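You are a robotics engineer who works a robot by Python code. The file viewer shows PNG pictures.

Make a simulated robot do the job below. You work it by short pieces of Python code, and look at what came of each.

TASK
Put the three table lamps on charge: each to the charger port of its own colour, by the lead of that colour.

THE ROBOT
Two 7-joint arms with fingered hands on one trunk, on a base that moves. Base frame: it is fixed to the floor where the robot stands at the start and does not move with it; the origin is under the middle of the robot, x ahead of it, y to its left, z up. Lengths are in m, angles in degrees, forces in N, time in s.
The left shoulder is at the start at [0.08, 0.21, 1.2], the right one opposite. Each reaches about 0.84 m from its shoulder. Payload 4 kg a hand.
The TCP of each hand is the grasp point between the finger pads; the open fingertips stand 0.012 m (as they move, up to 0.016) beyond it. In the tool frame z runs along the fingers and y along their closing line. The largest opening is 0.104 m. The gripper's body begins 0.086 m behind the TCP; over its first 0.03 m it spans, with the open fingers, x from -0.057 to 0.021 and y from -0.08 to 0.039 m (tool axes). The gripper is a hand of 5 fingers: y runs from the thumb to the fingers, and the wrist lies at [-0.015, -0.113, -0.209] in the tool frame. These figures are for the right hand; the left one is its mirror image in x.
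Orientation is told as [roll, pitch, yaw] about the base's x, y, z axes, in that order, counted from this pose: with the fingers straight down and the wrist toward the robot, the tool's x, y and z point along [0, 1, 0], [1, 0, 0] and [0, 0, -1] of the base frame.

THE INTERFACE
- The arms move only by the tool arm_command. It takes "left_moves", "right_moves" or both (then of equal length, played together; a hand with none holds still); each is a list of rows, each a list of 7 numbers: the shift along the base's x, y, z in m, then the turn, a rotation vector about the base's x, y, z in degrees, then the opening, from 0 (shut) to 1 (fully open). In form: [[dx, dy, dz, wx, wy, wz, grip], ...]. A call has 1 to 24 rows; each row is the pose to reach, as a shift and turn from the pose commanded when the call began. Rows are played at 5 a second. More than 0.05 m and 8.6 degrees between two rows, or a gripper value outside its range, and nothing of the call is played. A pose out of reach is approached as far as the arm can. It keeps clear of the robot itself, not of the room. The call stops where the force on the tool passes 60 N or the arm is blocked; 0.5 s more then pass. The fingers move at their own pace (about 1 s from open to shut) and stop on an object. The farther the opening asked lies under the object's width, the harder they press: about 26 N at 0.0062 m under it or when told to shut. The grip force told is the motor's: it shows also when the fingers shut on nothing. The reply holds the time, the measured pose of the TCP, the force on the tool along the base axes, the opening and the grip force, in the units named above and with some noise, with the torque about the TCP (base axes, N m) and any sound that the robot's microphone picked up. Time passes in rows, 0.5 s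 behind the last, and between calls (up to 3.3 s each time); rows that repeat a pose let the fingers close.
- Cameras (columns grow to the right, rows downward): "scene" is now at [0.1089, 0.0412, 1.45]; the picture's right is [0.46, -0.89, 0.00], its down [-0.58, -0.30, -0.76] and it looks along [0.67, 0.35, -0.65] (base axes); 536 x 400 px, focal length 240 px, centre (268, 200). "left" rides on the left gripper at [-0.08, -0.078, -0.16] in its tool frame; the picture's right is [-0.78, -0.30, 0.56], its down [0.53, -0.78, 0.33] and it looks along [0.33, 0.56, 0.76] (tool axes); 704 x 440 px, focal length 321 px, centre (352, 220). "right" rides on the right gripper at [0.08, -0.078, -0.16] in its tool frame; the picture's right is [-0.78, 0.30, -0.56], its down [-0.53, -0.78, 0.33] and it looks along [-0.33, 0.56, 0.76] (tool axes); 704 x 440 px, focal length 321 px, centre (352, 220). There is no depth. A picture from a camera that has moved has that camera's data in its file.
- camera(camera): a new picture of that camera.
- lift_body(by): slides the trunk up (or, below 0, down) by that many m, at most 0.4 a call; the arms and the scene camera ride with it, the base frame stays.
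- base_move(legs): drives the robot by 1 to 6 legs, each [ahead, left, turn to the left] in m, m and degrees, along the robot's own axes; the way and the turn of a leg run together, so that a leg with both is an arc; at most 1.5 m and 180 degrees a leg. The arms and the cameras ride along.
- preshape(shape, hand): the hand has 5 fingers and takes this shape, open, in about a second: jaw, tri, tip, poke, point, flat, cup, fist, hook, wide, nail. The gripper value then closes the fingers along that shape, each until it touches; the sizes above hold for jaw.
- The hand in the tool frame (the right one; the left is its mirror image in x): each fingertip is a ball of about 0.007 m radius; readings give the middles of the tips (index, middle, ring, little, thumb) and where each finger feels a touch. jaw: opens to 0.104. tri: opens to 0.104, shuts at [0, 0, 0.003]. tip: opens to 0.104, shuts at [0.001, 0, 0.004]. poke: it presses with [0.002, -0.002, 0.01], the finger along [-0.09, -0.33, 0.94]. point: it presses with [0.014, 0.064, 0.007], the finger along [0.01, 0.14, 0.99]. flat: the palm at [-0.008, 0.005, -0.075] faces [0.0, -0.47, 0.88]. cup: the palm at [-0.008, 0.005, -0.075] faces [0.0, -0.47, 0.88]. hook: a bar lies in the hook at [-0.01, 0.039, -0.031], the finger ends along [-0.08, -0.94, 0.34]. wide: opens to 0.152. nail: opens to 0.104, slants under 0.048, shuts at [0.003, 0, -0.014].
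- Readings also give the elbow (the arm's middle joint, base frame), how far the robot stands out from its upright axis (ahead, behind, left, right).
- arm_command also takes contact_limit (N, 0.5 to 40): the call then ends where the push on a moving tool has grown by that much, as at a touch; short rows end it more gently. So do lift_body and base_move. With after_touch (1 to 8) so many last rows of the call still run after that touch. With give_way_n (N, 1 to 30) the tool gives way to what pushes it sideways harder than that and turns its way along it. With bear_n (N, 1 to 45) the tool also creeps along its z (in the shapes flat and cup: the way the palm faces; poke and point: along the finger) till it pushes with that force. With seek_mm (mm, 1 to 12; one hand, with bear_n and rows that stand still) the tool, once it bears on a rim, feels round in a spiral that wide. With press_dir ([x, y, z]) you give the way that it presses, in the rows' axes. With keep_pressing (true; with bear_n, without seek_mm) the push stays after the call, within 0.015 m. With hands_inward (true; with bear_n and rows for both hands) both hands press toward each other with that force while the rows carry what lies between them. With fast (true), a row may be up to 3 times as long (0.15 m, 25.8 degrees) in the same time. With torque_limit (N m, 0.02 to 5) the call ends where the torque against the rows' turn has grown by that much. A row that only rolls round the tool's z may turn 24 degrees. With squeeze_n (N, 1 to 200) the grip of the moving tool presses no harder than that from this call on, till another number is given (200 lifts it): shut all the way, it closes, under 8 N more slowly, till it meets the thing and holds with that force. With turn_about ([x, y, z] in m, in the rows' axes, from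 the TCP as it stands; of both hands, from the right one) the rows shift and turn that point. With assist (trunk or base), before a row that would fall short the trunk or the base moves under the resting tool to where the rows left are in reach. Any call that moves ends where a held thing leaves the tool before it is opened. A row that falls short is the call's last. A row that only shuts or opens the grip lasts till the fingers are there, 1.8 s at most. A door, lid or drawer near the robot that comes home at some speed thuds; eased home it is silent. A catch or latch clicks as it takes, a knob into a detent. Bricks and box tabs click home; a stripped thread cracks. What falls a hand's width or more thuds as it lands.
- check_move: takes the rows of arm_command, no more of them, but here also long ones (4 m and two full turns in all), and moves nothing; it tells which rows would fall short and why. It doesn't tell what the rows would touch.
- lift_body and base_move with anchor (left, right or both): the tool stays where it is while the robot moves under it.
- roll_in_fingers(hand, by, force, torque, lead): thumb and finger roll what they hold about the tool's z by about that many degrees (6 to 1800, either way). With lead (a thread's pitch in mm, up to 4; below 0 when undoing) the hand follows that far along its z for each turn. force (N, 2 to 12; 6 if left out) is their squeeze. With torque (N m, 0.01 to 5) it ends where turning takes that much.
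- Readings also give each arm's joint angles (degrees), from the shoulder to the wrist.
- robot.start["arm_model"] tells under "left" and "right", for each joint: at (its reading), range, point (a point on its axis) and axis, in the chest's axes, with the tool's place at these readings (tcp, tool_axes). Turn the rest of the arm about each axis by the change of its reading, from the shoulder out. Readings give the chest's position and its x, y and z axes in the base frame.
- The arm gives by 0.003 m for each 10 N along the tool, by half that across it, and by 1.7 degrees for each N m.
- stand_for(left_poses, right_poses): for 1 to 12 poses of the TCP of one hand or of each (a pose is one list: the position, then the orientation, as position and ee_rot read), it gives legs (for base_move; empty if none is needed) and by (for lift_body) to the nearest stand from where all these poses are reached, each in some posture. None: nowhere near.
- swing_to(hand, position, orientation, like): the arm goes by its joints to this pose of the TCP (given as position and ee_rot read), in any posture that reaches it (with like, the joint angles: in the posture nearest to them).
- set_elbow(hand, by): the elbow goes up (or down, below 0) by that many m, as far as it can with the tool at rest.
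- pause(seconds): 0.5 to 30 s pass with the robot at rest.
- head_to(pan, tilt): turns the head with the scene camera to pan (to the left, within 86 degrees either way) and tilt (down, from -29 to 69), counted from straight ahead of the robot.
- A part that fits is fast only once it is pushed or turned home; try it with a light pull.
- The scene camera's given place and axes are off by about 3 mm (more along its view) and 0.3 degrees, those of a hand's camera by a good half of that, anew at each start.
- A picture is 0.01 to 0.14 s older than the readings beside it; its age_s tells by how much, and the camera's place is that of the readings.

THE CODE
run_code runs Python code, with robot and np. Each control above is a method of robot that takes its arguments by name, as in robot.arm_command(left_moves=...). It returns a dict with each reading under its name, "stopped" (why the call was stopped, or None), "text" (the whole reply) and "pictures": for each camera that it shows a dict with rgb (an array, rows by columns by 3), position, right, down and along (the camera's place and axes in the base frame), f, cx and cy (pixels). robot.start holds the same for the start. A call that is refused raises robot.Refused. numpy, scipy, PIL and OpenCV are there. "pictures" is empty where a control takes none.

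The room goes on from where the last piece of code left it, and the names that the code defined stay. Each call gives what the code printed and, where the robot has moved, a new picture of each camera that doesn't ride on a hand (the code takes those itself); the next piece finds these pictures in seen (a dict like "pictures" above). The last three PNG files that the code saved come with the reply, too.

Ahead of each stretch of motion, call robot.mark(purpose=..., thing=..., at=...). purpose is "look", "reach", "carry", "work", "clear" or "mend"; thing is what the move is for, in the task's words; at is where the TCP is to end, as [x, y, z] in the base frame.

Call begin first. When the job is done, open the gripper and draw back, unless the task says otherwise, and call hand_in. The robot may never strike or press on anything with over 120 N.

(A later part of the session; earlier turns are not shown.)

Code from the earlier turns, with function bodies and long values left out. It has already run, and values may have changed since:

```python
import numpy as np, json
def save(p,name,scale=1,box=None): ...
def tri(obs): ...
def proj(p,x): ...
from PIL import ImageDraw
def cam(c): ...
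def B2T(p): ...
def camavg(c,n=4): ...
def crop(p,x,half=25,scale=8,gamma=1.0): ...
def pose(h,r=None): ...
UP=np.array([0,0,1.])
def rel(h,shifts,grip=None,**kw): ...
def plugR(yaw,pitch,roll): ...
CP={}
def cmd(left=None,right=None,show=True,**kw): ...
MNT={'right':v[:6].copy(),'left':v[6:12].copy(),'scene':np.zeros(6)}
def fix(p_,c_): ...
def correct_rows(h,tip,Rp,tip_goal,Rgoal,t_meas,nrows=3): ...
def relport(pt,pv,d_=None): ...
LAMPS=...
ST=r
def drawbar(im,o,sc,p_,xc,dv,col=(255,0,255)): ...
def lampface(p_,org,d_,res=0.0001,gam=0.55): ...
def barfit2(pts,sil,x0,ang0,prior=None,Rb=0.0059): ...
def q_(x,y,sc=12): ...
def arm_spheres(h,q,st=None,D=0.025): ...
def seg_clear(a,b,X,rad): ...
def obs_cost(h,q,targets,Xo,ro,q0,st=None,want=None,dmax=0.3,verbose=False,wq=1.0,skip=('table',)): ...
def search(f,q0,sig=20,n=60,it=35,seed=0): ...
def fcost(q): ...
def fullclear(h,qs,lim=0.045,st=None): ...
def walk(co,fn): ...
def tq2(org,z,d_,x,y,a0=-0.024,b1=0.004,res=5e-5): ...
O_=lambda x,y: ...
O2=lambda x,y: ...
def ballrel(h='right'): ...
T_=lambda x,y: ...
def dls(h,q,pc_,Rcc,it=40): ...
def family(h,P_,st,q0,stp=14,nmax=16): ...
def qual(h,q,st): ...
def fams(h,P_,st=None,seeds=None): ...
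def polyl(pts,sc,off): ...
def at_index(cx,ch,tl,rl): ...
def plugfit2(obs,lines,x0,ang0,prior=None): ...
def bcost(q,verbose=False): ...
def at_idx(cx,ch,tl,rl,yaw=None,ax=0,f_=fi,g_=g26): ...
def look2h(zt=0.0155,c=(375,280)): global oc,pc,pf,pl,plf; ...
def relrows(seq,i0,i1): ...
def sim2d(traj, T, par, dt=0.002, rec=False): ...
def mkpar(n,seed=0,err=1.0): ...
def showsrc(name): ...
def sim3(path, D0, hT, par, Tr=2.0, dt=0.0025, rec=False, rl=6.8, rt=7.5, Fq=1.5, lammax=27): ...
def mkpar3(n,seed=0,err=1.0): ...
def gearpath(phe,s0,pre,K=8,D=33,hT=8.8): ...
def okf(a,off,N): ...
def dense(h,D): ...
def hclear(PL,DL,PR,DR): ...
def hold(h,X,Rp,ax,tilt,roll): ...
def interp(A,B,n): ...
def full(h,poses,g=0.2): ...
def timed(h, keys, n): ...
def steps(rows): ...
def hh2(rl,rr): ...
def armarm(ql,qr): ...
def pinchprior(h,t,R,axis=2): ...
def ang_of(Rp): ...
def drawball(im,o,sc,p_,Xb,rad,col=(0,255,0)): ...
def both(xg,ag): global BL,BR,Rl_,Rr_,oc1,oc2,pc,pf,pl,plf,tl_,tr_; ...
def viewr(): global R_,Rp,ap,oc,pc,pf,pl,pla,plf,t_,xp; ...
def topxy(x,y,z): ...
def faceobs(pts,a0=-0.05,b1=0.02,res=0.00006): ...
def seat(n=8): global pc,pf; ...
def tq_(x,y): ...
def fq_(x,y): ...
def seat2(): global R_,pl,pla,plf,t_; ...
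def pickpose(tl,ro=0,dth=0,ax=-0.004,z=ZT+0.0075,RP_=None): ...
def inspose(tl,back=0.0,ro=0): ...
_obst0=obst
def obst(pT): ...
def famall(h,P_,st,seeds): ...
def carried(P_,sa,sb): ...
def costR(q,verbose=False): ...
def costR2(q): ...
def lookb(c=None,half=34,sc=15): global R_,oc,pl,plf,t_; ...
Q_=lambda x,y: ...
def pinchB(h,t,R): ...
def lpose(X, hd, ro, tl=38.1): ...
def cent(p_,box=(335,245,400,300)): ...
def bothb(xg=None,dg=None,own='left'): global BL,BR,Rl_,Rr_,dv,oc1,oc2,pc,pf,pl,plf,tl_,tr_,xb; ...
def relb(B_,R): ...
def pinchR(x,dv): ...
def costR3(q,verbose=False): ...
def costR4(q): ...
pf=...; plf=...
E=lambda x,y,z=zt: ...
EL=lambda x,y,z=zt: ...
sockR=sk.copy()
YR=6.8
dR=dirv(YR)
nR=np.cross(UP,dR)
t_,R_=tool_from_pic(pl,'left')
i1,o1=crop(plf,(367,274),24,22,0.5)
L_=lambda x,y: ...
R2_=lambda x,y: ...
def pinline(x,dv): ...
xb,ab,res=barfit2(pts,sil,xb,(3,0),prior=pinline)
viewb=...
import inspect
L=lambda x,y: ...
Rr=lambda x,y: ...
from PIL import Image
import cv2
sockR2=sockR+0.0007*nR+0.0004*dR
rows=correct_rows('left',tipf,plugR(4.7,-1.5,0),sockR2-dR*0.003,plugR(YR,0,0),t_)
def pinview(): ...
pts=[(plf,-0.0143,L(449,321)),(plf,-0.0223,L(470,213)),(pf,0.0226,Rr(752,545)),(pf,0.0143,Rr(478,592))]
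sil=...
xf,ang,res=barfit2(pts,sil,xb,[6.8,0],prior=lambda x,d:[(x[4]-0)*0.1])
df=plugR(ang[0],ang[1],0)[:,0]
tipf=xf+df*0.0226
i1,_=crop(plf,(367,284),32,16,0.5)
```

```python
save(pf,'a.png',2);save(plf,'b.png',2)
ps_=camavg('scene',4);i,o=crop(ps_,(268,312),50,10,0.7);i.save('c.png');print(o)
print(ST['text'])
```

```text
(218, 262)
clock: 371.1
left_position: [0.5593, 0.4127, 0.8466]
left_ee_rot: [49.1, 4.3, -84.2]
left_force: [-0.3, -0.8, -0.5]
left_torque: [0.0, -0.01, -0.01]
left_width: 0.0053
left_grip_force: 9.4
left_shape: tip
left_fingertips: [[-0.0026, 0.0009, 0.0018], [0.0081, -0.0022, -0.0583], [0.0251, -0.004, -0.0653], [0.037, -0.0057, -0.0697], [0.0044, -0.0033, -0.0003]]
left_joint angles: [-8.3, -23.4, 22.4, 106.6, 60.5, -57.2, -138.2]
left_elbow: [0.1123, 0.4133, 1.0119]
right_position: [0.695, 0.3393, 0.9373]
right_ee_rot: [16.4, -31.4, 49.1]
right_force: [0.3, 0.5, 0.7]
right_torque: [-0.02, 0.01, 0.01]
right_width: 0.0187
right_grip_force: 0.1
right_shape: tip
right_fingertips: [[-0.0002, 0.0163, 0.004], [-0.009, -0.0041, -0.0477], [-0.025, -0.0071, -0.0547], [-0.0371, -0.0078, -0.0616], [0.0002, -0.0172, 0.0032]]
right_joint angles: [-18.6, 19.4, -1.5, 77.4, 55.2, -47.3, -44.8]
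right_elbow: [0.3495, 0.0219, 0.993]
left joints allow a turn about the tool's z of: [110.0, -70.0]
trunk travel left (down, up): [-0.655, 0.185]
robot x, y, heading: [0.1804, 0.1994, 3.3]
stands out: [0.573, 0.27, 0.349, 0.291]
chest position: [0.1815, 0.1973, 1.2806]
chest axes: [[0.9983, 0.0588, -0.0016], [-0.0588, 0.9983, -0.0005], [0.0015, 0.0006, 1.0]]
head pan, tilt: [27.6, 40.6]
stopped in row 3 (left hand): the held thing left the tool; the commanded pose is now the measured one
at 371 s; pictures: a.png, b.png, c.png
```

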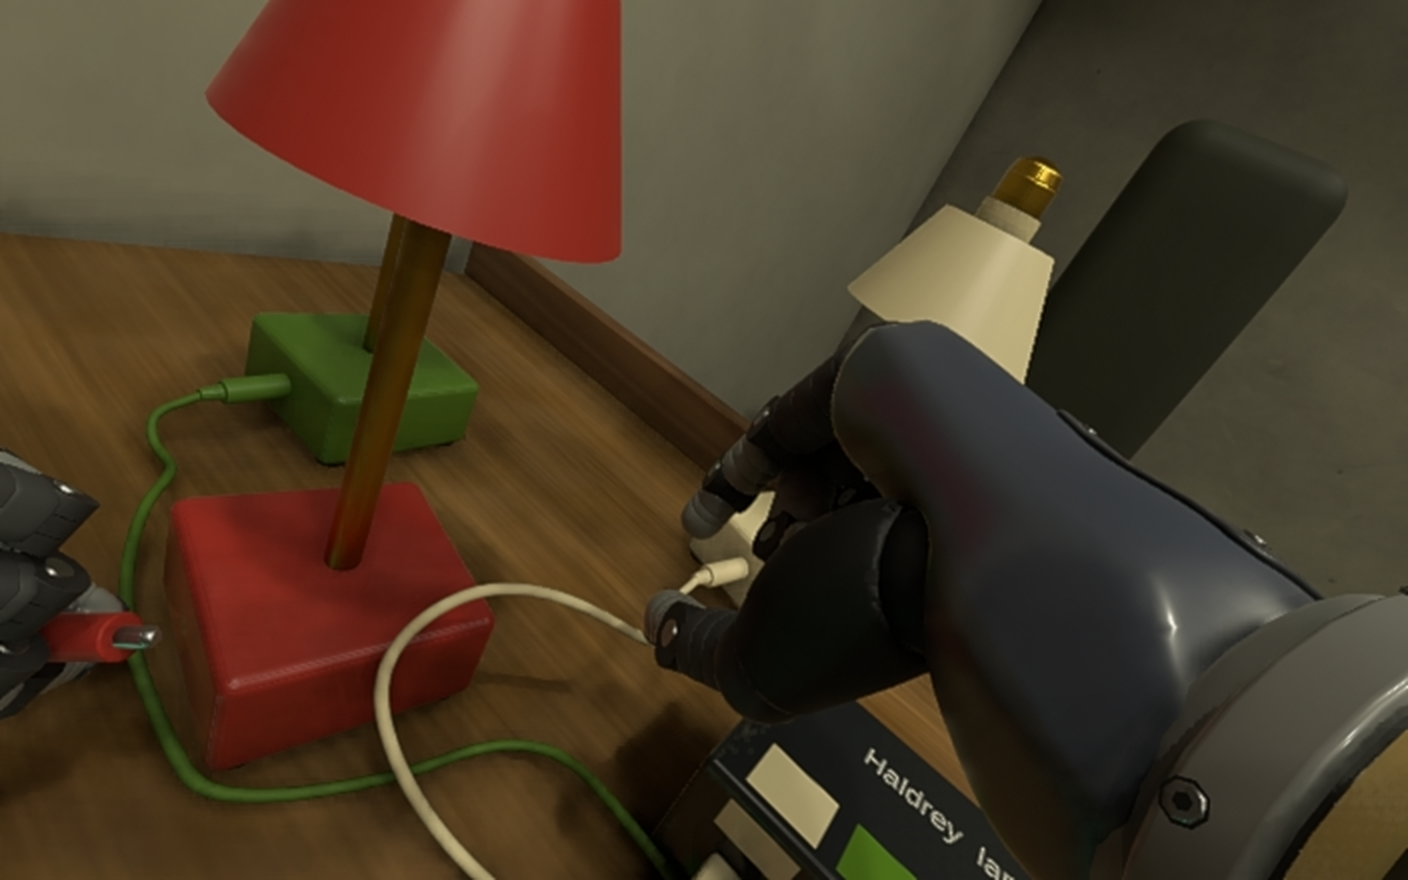

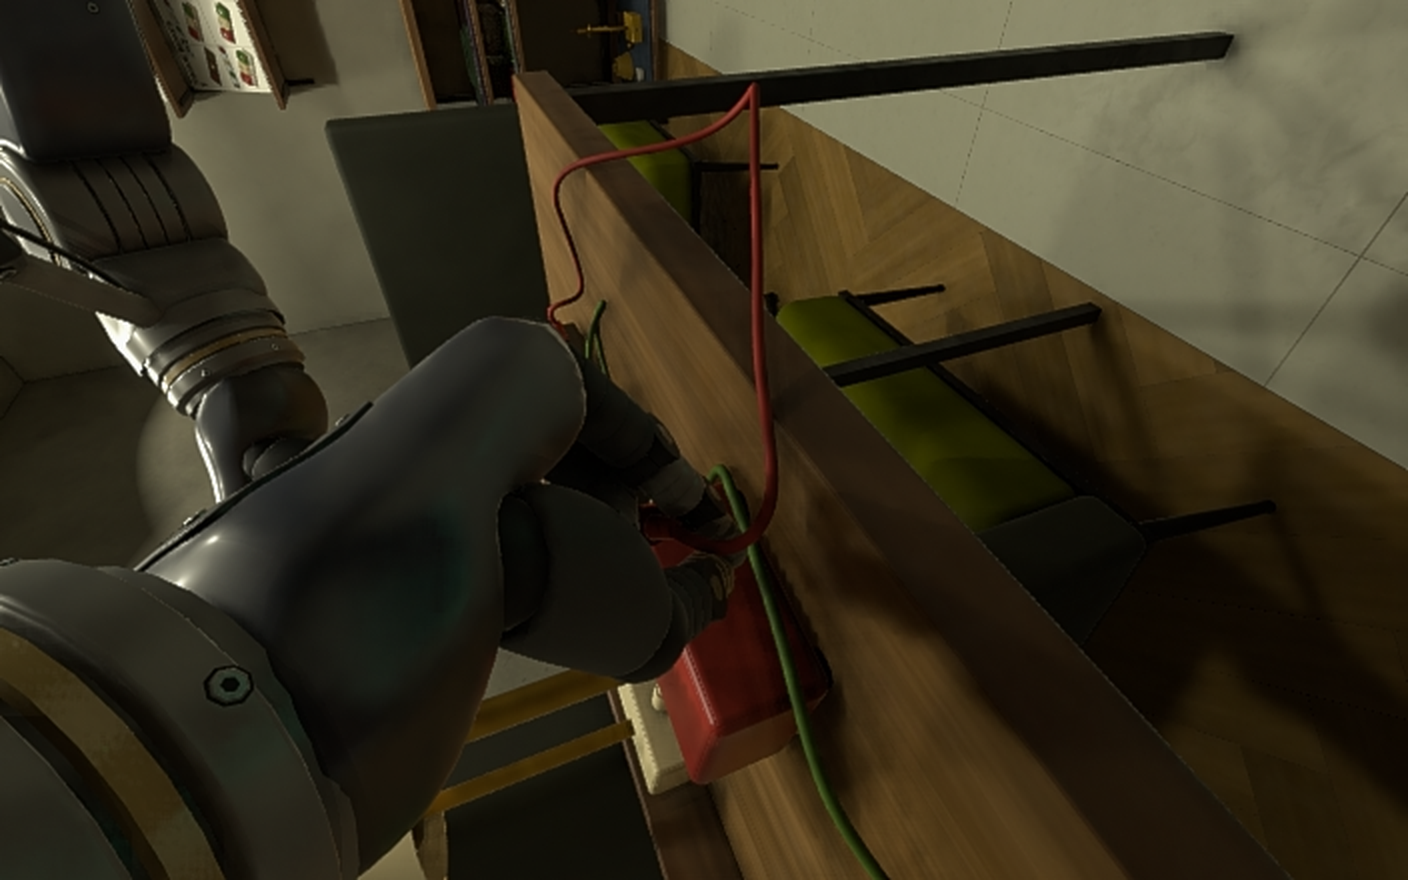

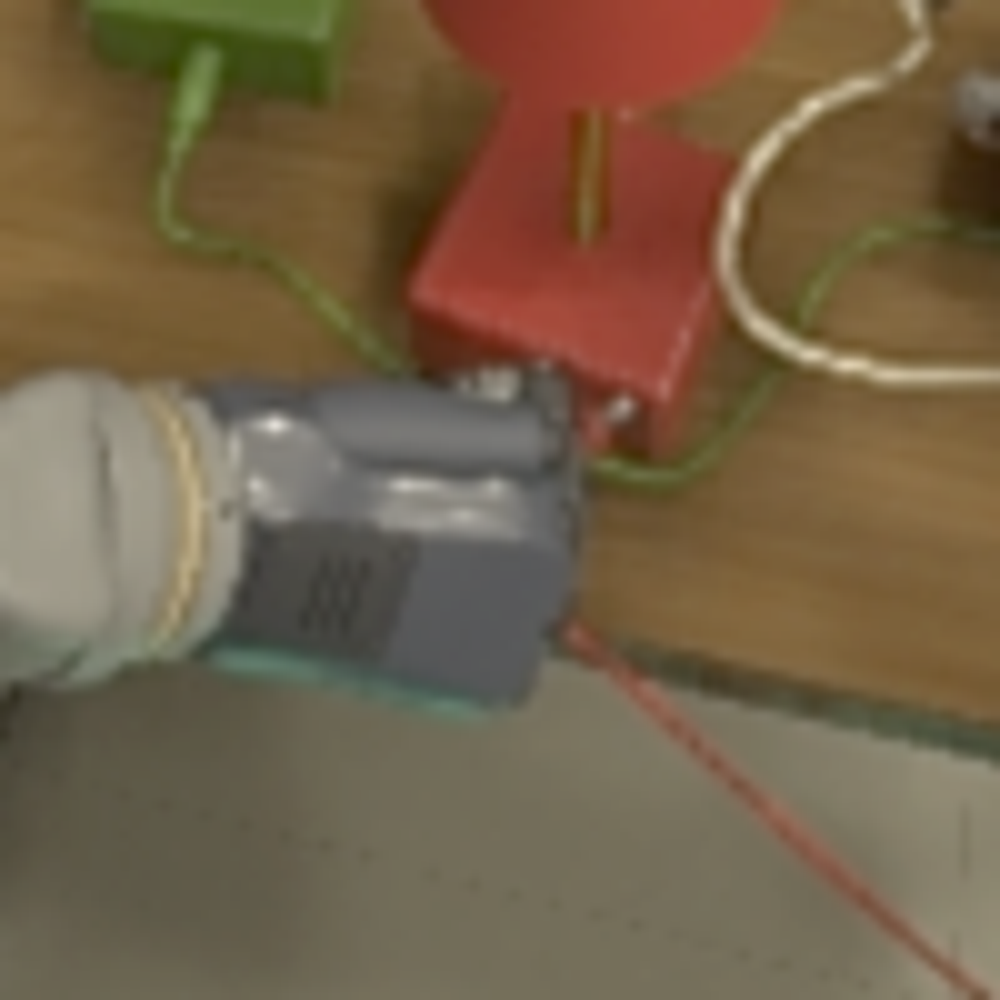

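```python
psf=fix(ps_,'scene') if 'scene' in MNT else ps_
S=lambda x,y:(218+x/10,262+y/10)
pts=[(pf,0.0226,Rr(605,598)),(pf,0.0143,Rr(355,608)),(psf,0.0215,S(622,407))]
sil=[(pf,Rr(30,432)),(pf,Rr(400,420)),(pf,Rr(30,795)),(pf,Rr(300,798))]
x0=sockR-dR*0.03+UP*0.03
xf,ang,res=barfit2(pts,sil,x0,[-10,30],prior=lambda x,d:[(proj(plf,x[:3]-d*0.0223)-np.array([645/2,518/2]))[0]*0.3,(proj(plf,x[:3]-d*0.0223)-np.array([645/2,518/2]))[1]*0.3])
df=plugR(ang[0],ang[1],0)[:,0]
print(ang,res,'centre rel sock',relport(xf,sockR,dR),'tip',relport(xf+df*0.0226,sockR,dR),'table',B2T(xf))
print('in tool',R_.T@(xf-t_),R_.T@df,'rear',R_.T@(xf-df*0.0143-t_),'front',R_.T@(xf+df*0.0143-t_))
print('up in tool',R_.T@UP)
i1,oo1=crop(plf,(335,262),55,9,0.45);drawbar(i1,oo1,9,plf,xf,df);i1.save('a.png')
i2,oo2=crop(pf,(60,300),60,9,0.5);drawbar(i2,oo2,9,pf,xf,df);i2.save('b.png')
i3,oo3=crop(psf,(272,305),25,20,0.6);drawbar(i3,oo3,20,psf,xf,df);i3.save('c.png');print(oo1,oo2,oo3)
```

```text
[-36.95266877  28.14490541] [-0.2  0.2  0.2 -0.1 -0.3 -0.5 -0.3 -0.1 -0.4 -0.1 -0.  -0.1] centre rel sock [-28.14 -23.57  31.88] tip [-13.75 -37.35  42.54] table [0.0189 0.469  0.8767]
in tool [ 0.02148539  0.02047899 -0.02339769] [0.81259416 0.56371484 0.1480416 ] rear [ 0.00986529  0.01241787 -0.02551469] front [ 0.03310548  0.02854012 -0.0212807 ]
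up in tool [ 0.75228268 -0.07576286 -0.65446983]
(280, 207) (0, 240) (247, 280)
at 371 s; pictures: a.png, b.png, c.png
```

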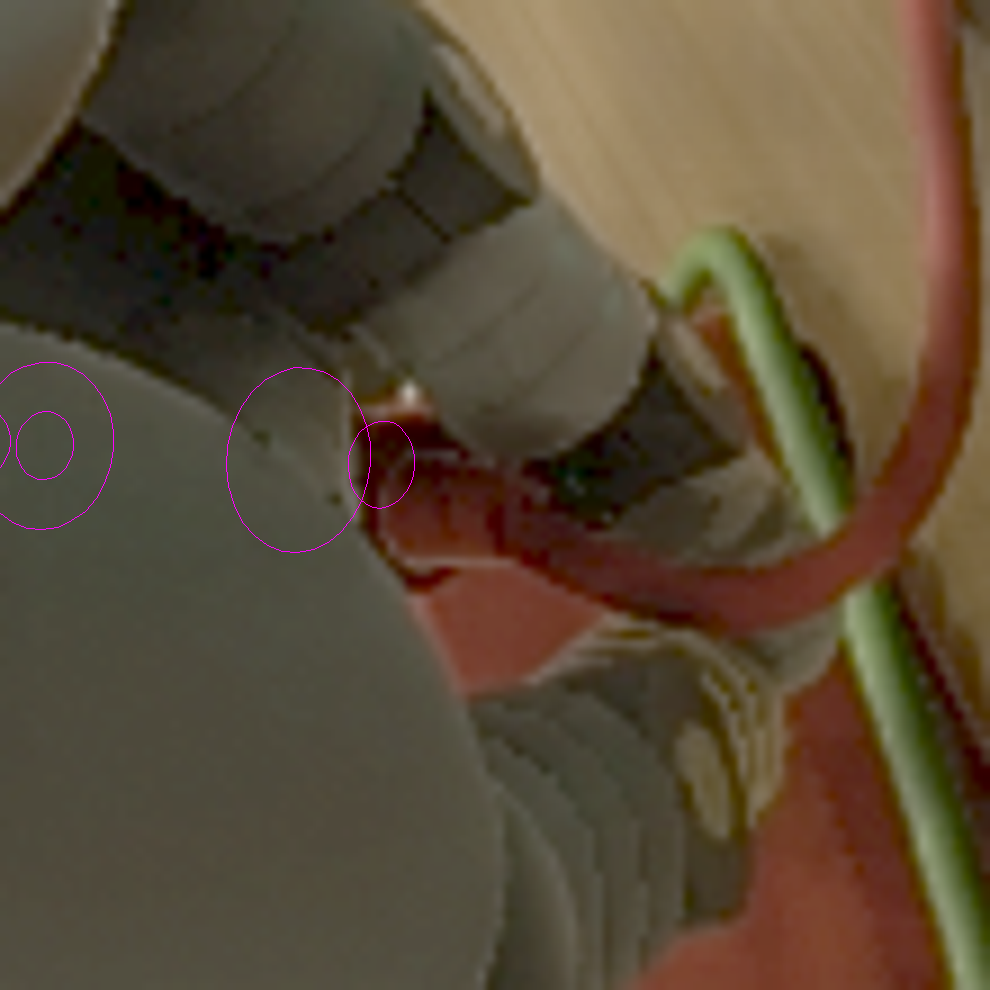

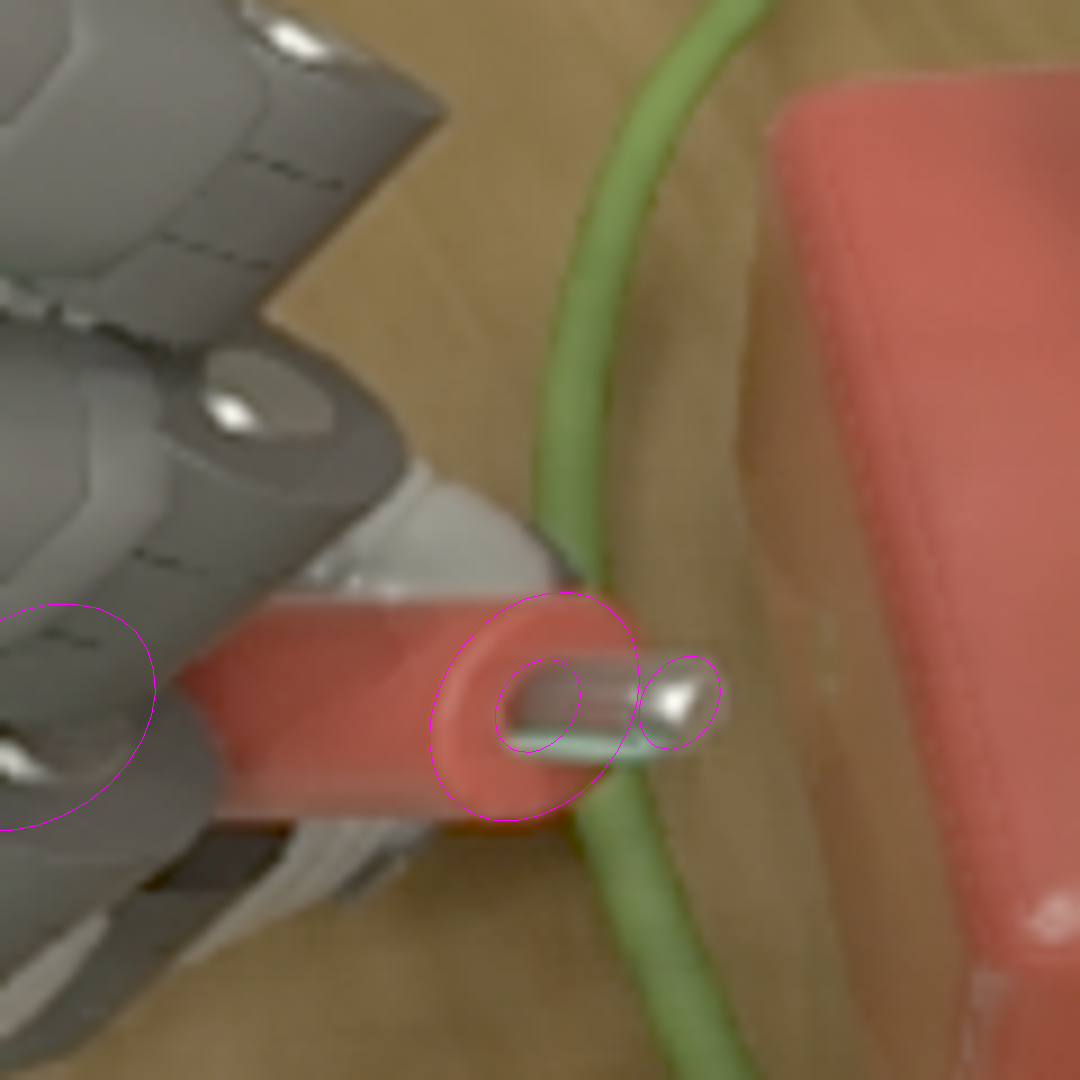

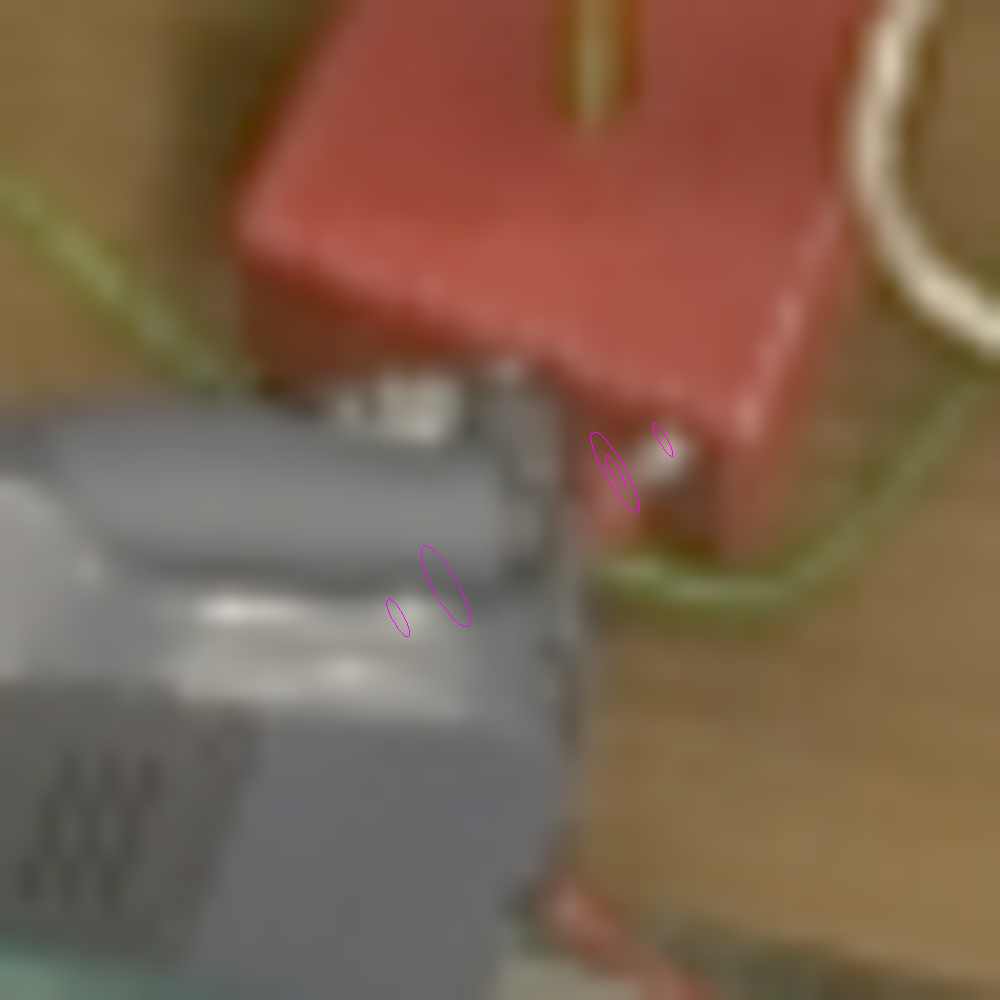

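```python
L9=lambda x,y:(280+x/9,207+y/9)
pts=[(pf,0.0226,Rr(605,598)),(pf,0.0143,Rr(355,608)),(plf,-0.0143,L9(425,497)),(plf,-0.0223,L9(510,505))]
sil=[(pf,Rr(30,432)),(pf,Rr(400,420)),(pf,Rr(30,795)),(pf,Rr(300,798)),(plf,L9(410,590)),(plf,L9(390,405))]
xf,ang,res=barfit2(pts,sil,xf,ang)
df=plugR(ang[0],ang[1],0)[:,0]
print(ang,res,'centre rel sock',relport(xf,sockR,dR),'tip',relport(xf+df*0.0226,sockR,dR),'table',B2T(xf))
print('in tool',R_.T@(xf-t_),R_.T@df,'rear',R_.T@(xf-df*0.0143-t_),'front',R_.T@(xf+df*0.0143-t_))
i1,oo1=crop(plf,(335,262),55,9,0.45);drawbar(i1,oo1,9,plf,xf,df);i1.save('a.png')
i2,oo2=crop(pf,(60,300),60,9,0.5);drawbar(i2,oo2,9,pf,xf,df);i2.save('b.png')
i3,oo3=crop(psf,(272,305),25,20,0.6);drawbar(i3,oo3,20,psf,xf,df);i3.save('c.png')
import linecache
ks=[k for k in linecache.cache if not k.startswith('/')]
print(len(ks),ks[-5:],viewb.__code__.co_filename)
```

```text
[-34.46026455  27.09246318] [-0.2 -0.   0.2 -0.1  0.1  0.3 -0.2 -0.4  0.3  0.2 -0.3  0.3 -0.3  0.2] centre rel sock [-27.81 -17.83  25.06] tip [-12.69 -31.1   35.35] table [0.0203 0.4745 0.8699]
in tool [ 0.01618984  0.01527038 -0.01845217] [0.8200401  0.54192398 0.18399083] rear [ 0.00446326  0.00752087 -0.02108323] front [ 0.02791641  0.02301989 -0.0158211 ]
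421 ['code416', 'code417', 'code418', 'code419', 'code420'] code409
at 371 s; pictures: a.png, b.png, c.png
```

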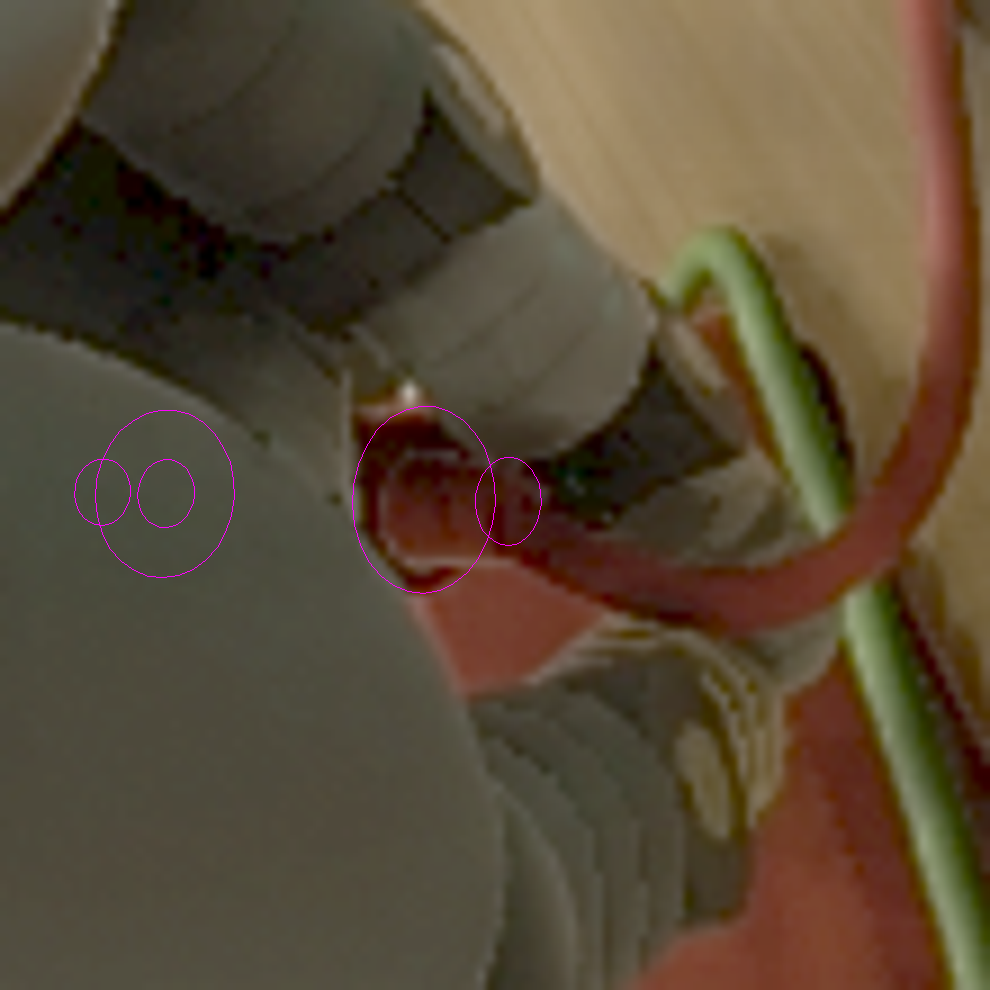

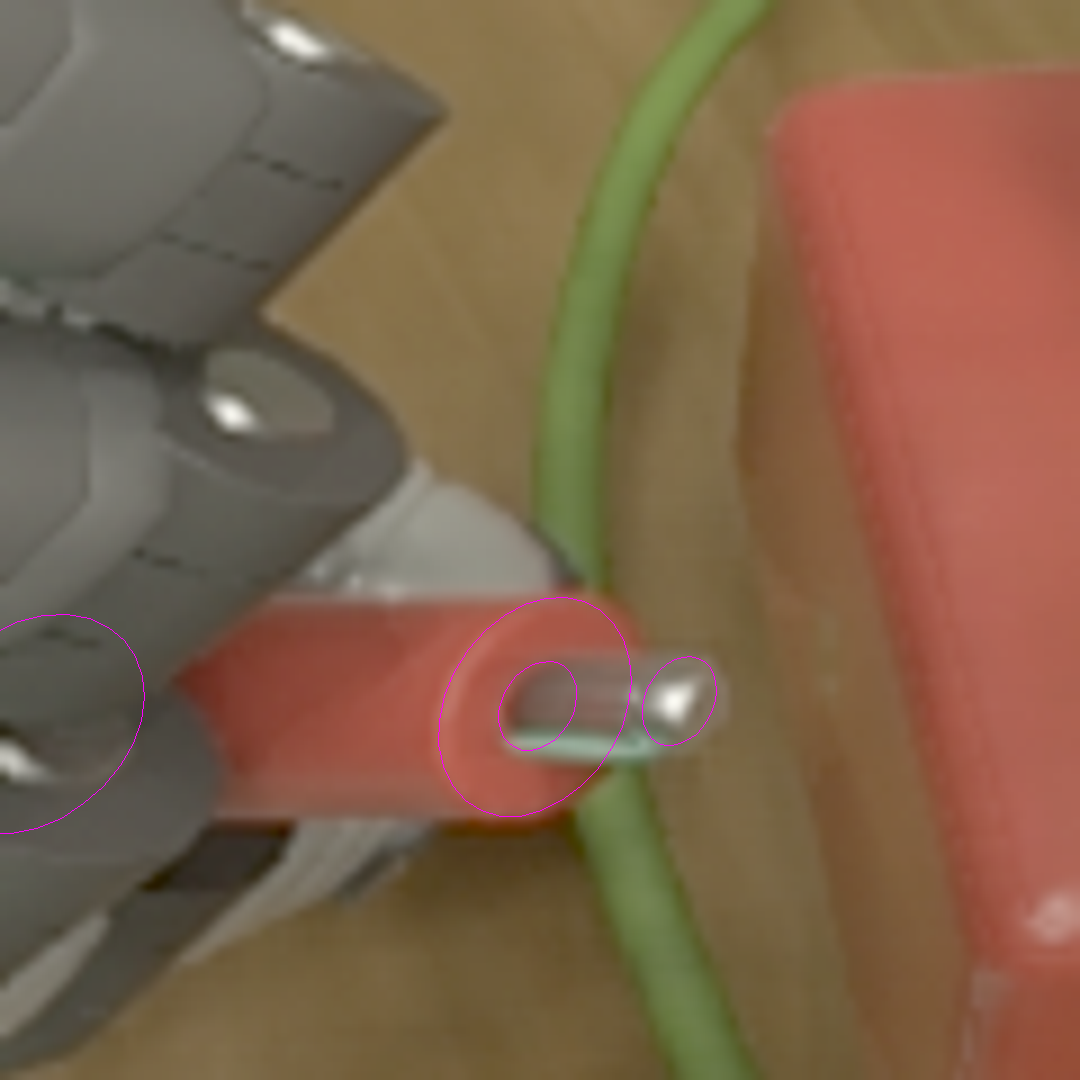

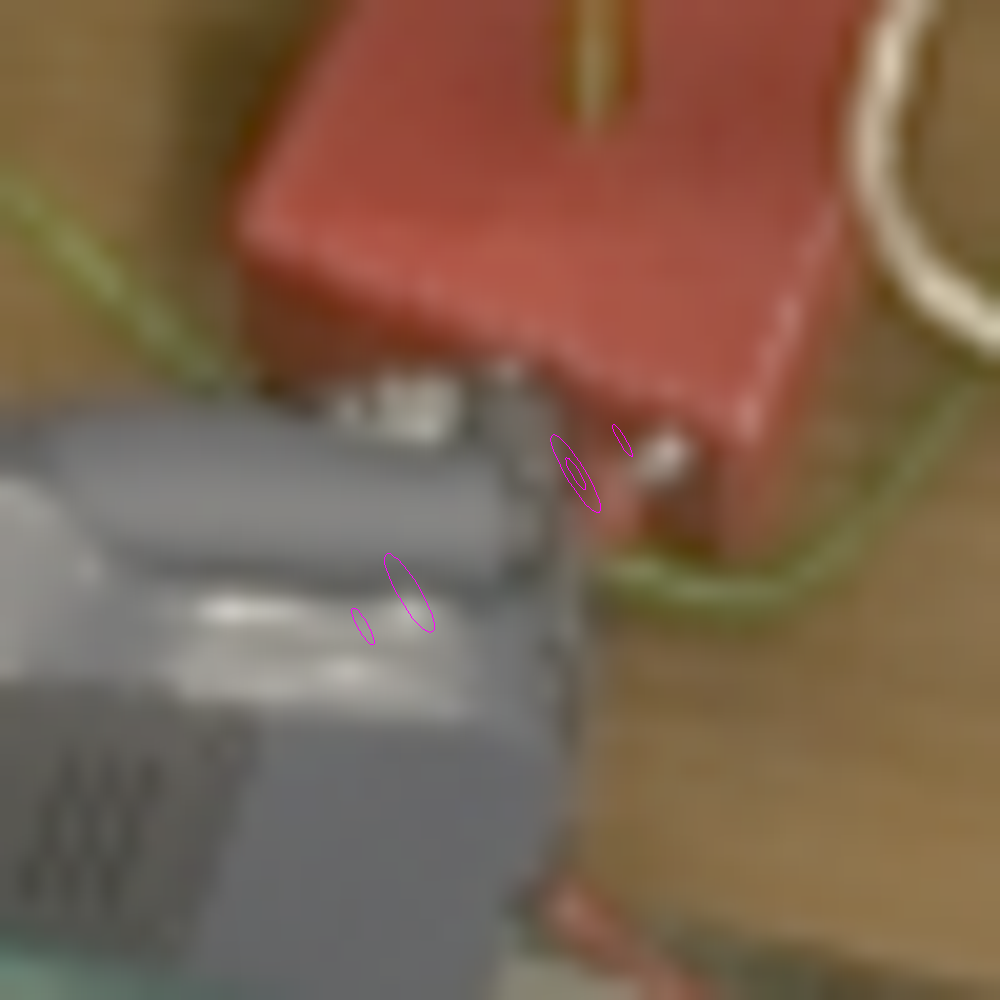

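```python
inW=(R_.T@(xf-t_),R_.T@df);xw,dw=xf.copy(),df.copy()
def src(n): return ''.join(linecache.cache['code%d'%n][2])
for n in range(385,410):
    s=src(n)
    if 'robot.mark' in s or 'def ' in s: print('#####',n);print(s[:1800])
```

```text
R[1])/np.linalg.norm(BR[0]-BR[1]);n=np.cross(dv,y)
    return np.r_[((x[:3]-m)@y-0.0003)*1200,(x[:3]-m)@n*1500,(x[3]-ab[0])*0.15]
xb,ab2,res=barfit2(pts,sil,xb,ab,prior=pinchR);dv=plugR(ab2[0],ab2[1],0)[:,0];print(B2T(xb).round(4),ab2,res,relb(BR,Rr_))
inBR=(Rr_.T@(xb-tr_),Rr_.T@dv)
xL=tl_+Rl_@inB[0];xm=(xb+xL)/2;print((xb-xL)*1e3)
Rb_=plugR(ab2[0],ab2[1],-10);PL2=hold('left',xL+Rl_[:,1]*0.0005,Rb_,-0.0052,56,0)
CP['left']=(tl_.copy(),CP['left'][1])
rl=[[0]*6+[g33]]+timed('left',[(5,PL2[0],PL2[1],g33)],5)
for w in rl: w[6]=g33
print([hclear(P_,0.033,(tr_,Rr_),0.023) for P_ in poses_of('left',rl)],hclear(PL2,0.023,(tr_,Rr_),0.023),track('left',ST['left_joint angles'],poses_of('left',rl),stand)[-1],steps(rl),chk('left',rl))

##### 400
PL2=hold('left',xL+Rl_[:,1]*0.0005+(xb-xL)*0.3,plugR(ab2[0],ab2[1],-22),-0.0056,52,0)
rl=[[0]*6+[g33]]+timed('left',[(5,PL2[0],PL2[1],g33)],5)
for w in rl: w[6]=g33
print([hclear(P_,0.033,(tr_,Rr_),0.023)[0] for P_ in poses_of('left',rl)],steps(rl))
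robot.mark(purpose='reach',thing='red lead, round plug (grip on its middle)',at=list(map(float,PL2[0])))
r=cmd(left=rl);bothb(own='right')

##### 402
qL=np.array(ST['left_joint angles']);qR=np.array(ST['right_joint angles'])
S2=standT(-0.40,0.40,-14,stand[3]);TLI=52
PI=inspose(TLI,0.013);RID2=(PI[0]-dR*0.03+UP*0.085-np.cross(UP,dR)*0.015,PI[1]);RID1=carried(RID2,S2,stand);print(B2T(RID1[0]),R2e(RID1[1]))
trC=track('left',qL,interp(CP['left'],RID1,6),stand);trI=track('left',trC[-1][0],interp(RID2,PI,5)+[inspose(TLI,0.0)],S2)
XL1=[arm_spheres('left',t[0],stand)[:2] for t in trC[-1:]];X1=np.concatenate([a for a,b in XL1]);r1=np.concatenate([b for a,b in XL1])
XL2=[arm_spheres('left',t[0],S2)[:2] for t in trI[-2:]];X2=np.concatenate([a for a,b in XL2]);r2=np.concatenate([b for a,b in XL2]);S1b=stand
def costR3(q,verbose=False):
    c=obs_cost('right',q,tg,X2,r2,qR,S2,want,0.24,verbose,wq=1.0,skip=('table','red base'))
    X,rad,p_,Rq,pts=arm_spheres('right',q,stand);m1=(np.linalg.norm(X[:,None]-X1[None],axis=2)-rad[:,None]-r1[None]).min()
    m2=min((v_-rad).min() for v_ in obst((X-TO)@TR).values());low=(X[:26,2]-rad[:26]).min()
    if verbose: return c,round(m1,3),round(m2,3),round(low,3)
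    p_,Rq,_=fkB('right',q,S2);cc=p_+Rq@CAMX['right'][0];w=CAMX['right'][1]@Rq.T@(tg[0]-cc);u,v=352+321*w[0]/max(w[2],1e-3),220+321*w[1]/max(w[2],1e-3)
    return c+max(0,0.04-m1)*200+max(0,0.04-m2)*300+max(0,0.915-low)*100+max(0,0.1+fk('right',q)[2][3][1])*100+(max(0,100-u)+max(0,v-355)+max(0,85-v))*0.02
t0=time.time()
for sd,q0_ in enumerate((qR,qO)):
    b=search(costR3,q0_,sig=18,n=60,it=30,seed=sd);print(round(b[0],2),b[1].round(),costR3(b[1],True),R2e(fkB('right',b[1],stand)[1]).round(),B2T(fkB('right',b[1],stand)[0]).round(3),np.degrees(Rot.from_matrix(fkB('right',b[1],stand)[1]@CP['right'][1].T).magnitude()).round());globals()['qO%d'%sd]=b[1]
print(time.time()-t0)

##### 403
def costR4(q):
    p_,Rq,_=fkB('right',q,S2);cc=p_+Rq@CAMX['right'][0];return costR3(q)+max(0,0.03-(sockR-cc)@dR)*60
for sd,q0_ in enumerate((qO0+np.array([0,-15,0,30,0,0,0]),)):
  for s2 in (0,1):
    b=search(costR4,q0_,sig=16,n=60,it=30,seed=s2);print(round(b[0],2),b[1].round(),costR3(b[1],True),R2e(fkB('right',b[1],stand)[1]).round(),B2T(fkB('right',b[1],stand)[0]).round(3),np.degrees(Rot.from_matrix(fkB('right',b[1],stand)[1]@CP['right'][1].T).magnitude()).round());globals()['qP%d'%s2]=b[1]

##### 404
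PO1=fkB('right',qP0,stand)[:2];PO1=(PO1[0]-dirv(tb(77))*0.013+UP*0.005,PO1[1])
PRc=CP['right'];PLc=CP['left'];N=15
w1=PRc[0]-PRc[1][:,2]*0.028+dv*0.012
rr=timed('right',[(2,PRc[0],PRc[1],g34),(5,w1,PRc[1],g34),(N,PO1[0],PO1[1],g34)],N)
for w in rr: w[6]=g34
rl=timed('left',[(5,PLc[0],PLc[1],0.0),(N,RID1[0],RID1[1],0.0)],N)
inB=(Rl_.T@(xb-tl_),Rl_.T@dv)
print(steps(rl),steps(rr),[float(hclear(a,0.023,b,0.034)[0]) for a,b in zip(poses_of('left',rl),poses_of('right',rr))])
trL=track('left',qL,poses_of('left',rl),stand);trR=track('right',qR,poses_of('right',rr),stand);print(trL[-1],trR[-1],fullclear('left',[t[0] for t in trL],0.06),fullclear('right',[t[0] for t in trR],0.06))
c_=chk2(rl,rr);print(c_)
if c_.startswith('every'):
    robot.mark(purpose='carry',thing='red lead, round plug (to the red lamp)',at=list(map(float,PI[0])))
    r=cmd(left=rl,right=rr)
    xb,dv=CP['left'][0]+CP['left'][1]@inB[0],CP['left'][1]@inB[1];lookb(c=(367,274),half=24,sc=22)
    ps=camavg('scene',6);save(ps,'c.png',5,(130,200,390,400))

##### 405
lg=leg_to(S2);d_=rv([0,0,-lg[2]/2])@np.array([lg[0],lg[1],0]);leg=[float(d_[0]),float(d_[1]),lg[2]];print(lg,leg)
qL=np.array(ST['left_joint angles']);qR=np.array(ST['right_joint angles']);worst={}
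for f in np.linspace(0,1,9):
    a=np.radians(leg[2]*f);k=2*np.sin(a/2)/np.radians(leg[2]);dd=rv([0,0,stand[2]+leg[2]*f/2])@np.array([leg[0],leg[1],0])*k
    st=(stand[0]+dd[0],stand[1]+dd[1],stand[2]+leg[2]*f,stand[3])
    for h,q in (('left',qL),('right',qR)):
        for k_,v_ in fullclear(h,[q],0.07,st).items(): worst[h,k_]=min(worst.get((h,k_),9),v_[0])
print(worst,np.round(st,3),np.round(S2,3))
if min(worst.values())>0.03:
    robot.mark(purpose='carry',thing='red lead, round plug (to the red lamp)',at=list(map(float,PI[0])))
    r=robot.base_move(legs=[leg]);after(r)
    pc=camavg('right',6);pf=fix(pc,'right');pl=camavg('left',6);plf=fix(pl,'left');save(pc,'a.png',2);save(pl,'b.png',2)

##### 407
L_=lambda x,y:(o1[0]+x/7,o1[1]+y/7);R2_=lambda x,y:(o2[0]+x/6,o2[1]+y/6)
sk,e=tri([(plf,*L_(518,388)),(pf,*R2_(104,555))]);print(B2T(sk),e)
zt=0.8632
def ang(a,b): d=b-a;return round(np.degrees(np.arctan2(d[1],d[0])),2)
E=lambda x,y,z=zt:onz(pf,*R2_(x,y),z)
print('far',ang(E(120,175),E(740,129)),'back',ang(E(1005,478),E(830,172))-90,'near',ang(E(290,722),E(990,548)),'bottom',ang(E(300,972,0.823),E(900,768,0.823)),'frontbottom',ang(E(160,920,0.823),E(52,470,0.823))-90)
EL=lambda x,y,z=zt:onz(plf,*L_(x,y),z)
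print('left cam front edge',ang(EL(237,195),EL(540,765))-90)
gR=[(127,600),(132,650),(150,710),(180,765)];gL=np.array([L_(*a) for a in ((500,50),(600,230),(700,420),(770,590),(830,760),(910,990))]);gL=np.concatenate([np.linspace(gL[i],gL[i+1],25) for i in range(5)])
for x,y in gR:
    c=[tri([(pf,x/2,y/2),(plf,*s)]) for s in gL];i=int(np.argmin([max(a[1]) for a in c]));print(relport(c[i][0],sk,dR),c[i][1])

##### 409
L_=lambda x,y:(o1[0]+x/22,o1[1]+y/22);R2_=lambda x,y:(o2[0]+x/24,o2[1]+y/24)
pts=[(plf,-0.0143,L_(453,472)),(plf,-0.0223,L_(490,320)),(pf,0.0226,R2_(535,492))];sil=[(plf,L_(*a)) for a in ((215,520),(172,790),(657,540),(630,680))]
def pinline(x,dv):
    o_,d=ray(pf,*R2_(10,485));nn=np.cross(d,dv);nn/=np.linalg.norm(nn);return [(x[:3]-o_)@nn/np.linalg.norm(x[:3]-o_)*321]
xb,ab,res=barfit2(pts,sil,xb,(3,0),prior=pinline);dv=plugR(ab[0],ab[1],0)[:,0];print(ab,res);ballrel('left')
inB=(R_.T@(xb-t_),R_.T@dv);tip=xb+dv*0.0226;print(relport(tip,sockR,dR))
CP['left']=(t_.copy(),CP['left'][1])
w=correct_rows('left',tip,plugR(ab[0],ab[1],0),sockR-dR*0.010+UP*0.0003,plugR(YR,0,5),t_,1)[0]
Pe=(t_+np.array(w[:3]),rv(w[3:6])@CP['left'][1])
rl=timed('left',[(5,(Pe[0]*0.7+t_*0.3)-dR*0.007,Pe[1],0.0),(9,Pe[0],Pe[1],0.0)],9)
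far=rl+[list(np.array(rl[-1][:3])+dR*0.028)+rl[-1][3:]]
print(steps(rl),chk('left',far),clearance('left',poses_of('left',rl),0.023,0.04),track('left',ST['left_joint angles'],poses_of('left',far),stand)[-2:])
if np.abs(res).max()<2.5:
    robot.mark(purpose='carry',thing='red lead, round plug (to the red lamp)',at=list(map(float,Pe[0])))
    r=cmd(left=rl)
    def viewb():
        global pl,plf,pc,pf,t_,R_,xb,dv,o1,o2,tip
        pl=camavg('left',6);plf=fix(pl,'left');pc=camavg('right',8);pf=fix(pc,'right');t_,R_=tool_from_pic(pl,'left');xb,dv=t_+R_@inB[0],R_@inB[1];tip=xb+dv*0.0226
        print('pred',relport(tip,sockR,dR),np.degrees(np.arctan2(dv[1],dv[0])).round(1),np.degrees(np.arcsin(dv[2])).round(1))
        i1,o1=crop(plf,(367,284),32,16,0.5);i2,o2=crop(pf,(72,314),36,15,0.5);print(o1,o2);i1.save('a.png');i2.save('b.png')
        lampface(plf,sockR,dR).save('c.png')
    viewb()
at 371 s; pictures: none, as the robot has not moved
```

```python
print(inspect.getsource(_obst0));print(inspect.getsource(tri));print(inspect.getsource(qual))
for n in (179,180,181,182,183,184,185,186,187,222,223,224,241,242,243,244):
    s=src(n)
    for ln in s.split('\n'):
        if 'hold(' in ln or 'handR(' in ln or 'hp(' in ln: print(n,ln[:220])
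i,o=crop(psf,(290,305),70,7,0.7);i.save('c.png');print(o)
```

```text
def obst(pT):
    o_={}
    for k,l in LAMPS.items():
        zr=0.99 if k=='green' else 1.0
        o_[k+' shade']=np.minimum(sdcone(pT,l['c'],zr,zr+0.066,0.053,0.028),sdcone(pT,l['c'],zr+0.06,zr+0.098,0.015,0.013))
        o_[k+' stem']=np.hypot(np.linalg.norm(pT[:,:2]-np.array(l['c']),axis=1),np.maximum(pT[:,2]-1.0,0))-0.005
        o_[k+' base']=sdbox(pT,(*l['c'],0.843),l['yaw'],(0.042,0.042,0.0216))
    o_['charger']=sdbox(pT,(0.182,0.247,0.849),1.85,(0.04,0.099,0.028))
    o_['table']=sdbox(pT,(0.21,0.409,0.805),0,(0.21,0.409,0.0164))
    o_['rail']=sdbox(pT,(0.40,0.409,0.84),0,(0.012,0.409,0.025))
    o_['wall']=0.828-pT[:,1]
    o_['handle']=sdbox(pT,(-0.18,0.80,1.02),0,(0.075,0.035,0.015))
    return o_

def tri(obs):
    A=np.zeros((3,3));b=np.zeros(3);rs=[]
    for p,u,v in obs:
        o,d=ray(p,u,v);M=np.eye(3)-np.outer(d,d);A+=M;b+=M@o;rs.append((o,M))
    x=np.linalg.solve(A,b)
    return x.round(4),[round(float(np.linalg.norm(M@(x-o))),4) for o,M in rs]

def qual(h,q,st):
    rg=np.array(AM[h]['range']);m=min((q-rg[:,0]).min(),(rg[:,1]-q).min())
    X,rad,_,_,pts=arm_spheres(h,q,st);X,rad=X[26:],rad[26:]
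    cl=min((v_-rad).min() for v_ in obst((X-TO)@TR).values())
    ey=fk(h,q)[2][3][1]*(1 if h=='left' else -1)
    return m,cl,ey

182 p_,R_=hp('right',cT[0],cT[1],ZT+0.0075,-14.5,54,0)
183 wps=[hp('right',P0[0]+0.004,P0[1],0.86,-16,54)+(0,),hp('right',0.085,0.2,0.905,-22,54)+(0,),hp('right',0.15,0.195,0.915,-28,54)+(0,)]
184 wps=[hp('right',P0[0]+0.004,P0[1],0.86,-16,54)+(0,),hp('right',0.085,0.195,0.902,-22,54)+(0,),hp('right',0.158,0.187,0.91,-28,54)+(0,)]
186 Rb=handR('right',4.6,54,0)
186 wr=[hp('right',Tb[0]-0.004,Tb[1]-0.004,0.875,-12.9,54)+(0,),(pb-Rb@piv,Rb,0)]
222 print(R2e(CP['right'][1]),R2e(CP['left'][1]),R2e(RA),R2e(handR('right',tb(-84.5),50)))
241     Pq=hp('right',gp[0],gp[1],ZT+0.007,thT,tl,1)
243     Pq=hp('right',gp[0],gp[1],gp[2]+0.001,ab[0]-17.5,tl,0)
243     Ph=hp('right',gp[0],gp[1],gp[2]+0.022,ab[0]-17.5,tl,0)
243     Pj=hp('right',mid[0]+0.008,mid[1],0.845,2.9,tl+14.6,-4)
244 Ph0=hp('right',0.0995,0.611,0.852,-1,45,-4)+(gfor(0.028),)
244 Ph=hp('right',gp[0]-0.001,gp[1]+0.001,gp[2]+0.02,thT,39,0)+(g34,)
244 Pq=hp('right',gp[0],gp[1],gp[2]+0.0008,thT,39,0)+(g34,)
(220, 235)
at 371 s; pictures: c.png
```

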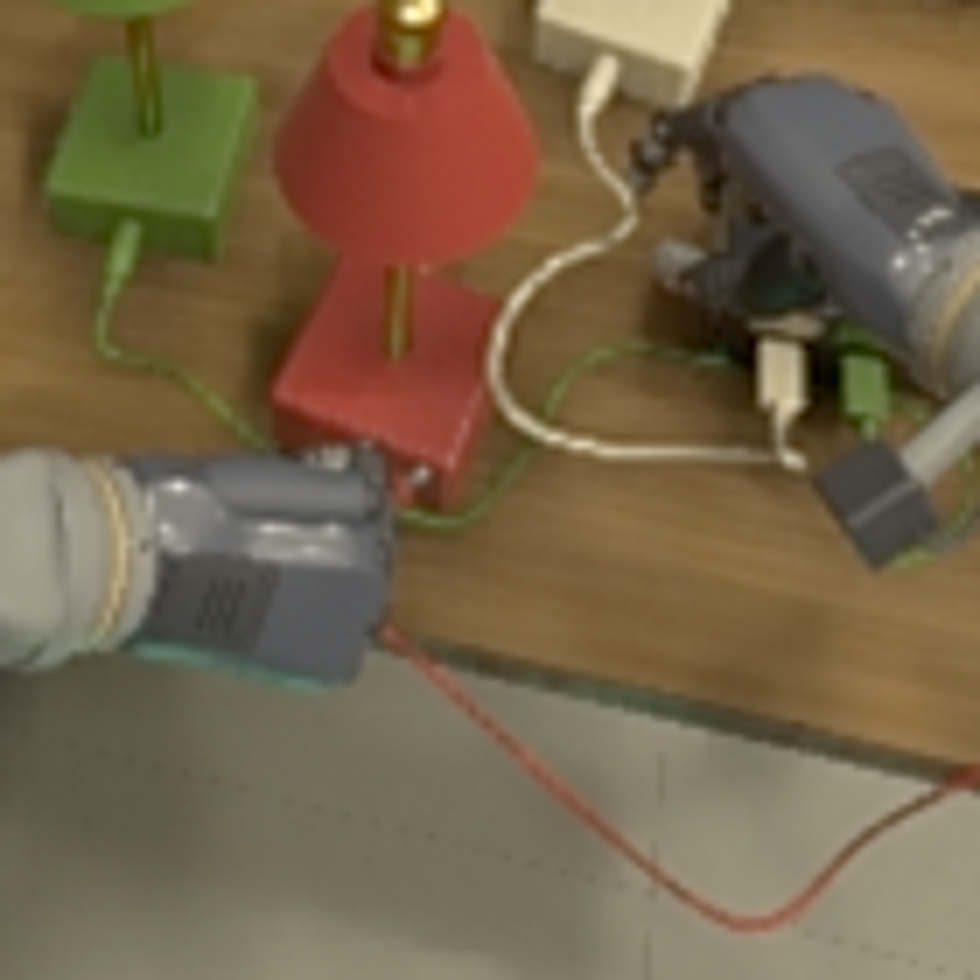

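```python
S7=lambda x,y:(220+x/7,235+y/7)
def dens(P,n=20): P=np.array(P,float);return np.concatenate([np.linspace(P[i],P[i+1],n) for i in range(len(P)-1)])
# scene offset from the plug's tip
off=np.array(S(622,407))-proj(psf,xw+dw*0.0215);print('scene offset',off)
ws=dens([S7(*a) for a in ((632,215),(600,245),(550,268),(510,310),(495,360),(510,408),(550,438),(610,452),(700,455),(790,458))])-off
WC=[]
for x,y in ((640,637),(580,605),(510,590),(440,607),(395,655),(382,710),(400,770),(440,830),(475,875)):
    c=[tri([(pf,x/2,y/2),(psf,*s)]) for s in ws];i=int(np.argmin([max(a[1]) for a in c]));WC.append(c[i][0]);print('w',B2T(c[i][0]).round(3),c[i][1])
rs_=dens([S7(*a) for a in ((385,630),(470,710),(570,800),(660,875),(745,925),(800,905),(870,840),(975,775))])-off
RC=[]
for x,y in ((772,480),(765,400),(757,300),(755,200),(752,95),(700,140),(620,157)):
    c=[tri([(plf,x/2,y/2),(psf,*s)]) for s in rs_];i=int(np.argmin([max(a[1]) for a in c]));RC.append(c[i][0]);print('r',B2T(c[i][0]).round(3),c[i][1])
print(LAMPS)
```

```text
scene offset [2.31083574 0.5149548 ]
w [0.173 0.398 0.862] [0.0002, 0.0002]
w [0.144 0.413 0.88 ] [0.0003, 0.0003]
w [0.123 0.43  0.882] [0.0002, 0.0002]
w [0.103 0.438 0.875] [0.0002, 0.0002]
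w [0.089 0.436 0.862] [0.0001, 0.0001]
w [0.083 0.428 0.848] [0.0, 0.0]
w [0.005 0.344 1.   ] [0.0, 0.0]
w [0.095 0.396 0.811] [0.0, 0.0]
w [0.11  0.384 0.782] [0.0001, 0.0001]
r [0.004 0.473 0.82 ] [0.012, 0.012]
r [-0.006  0.465  0.82 ] [0.0002, 0.0002]
r [-0.02   0.431  0.807] [0.0002, 0.0002]
r [-0.036  0.389  0.789] [0.0002, 0.0002]
r [-0.053  0.322  0.759] [0.0, 0.0]
r [-0.051  0.366  0.802] [0.0, 0.0]
r [-0.055  0.385  0.838] [0.0001, 0.0001]
{'green': {'c': (0.175, 0.616), 'yaw': 0.5}, 'red': {'c': (0.092, 0.477), 'yaw': -14.5}, 'white': {'c': (0.326, 0.398), 'yaw': -12.9}}
at 371 s; pictures: none, as the robot has not moved
```

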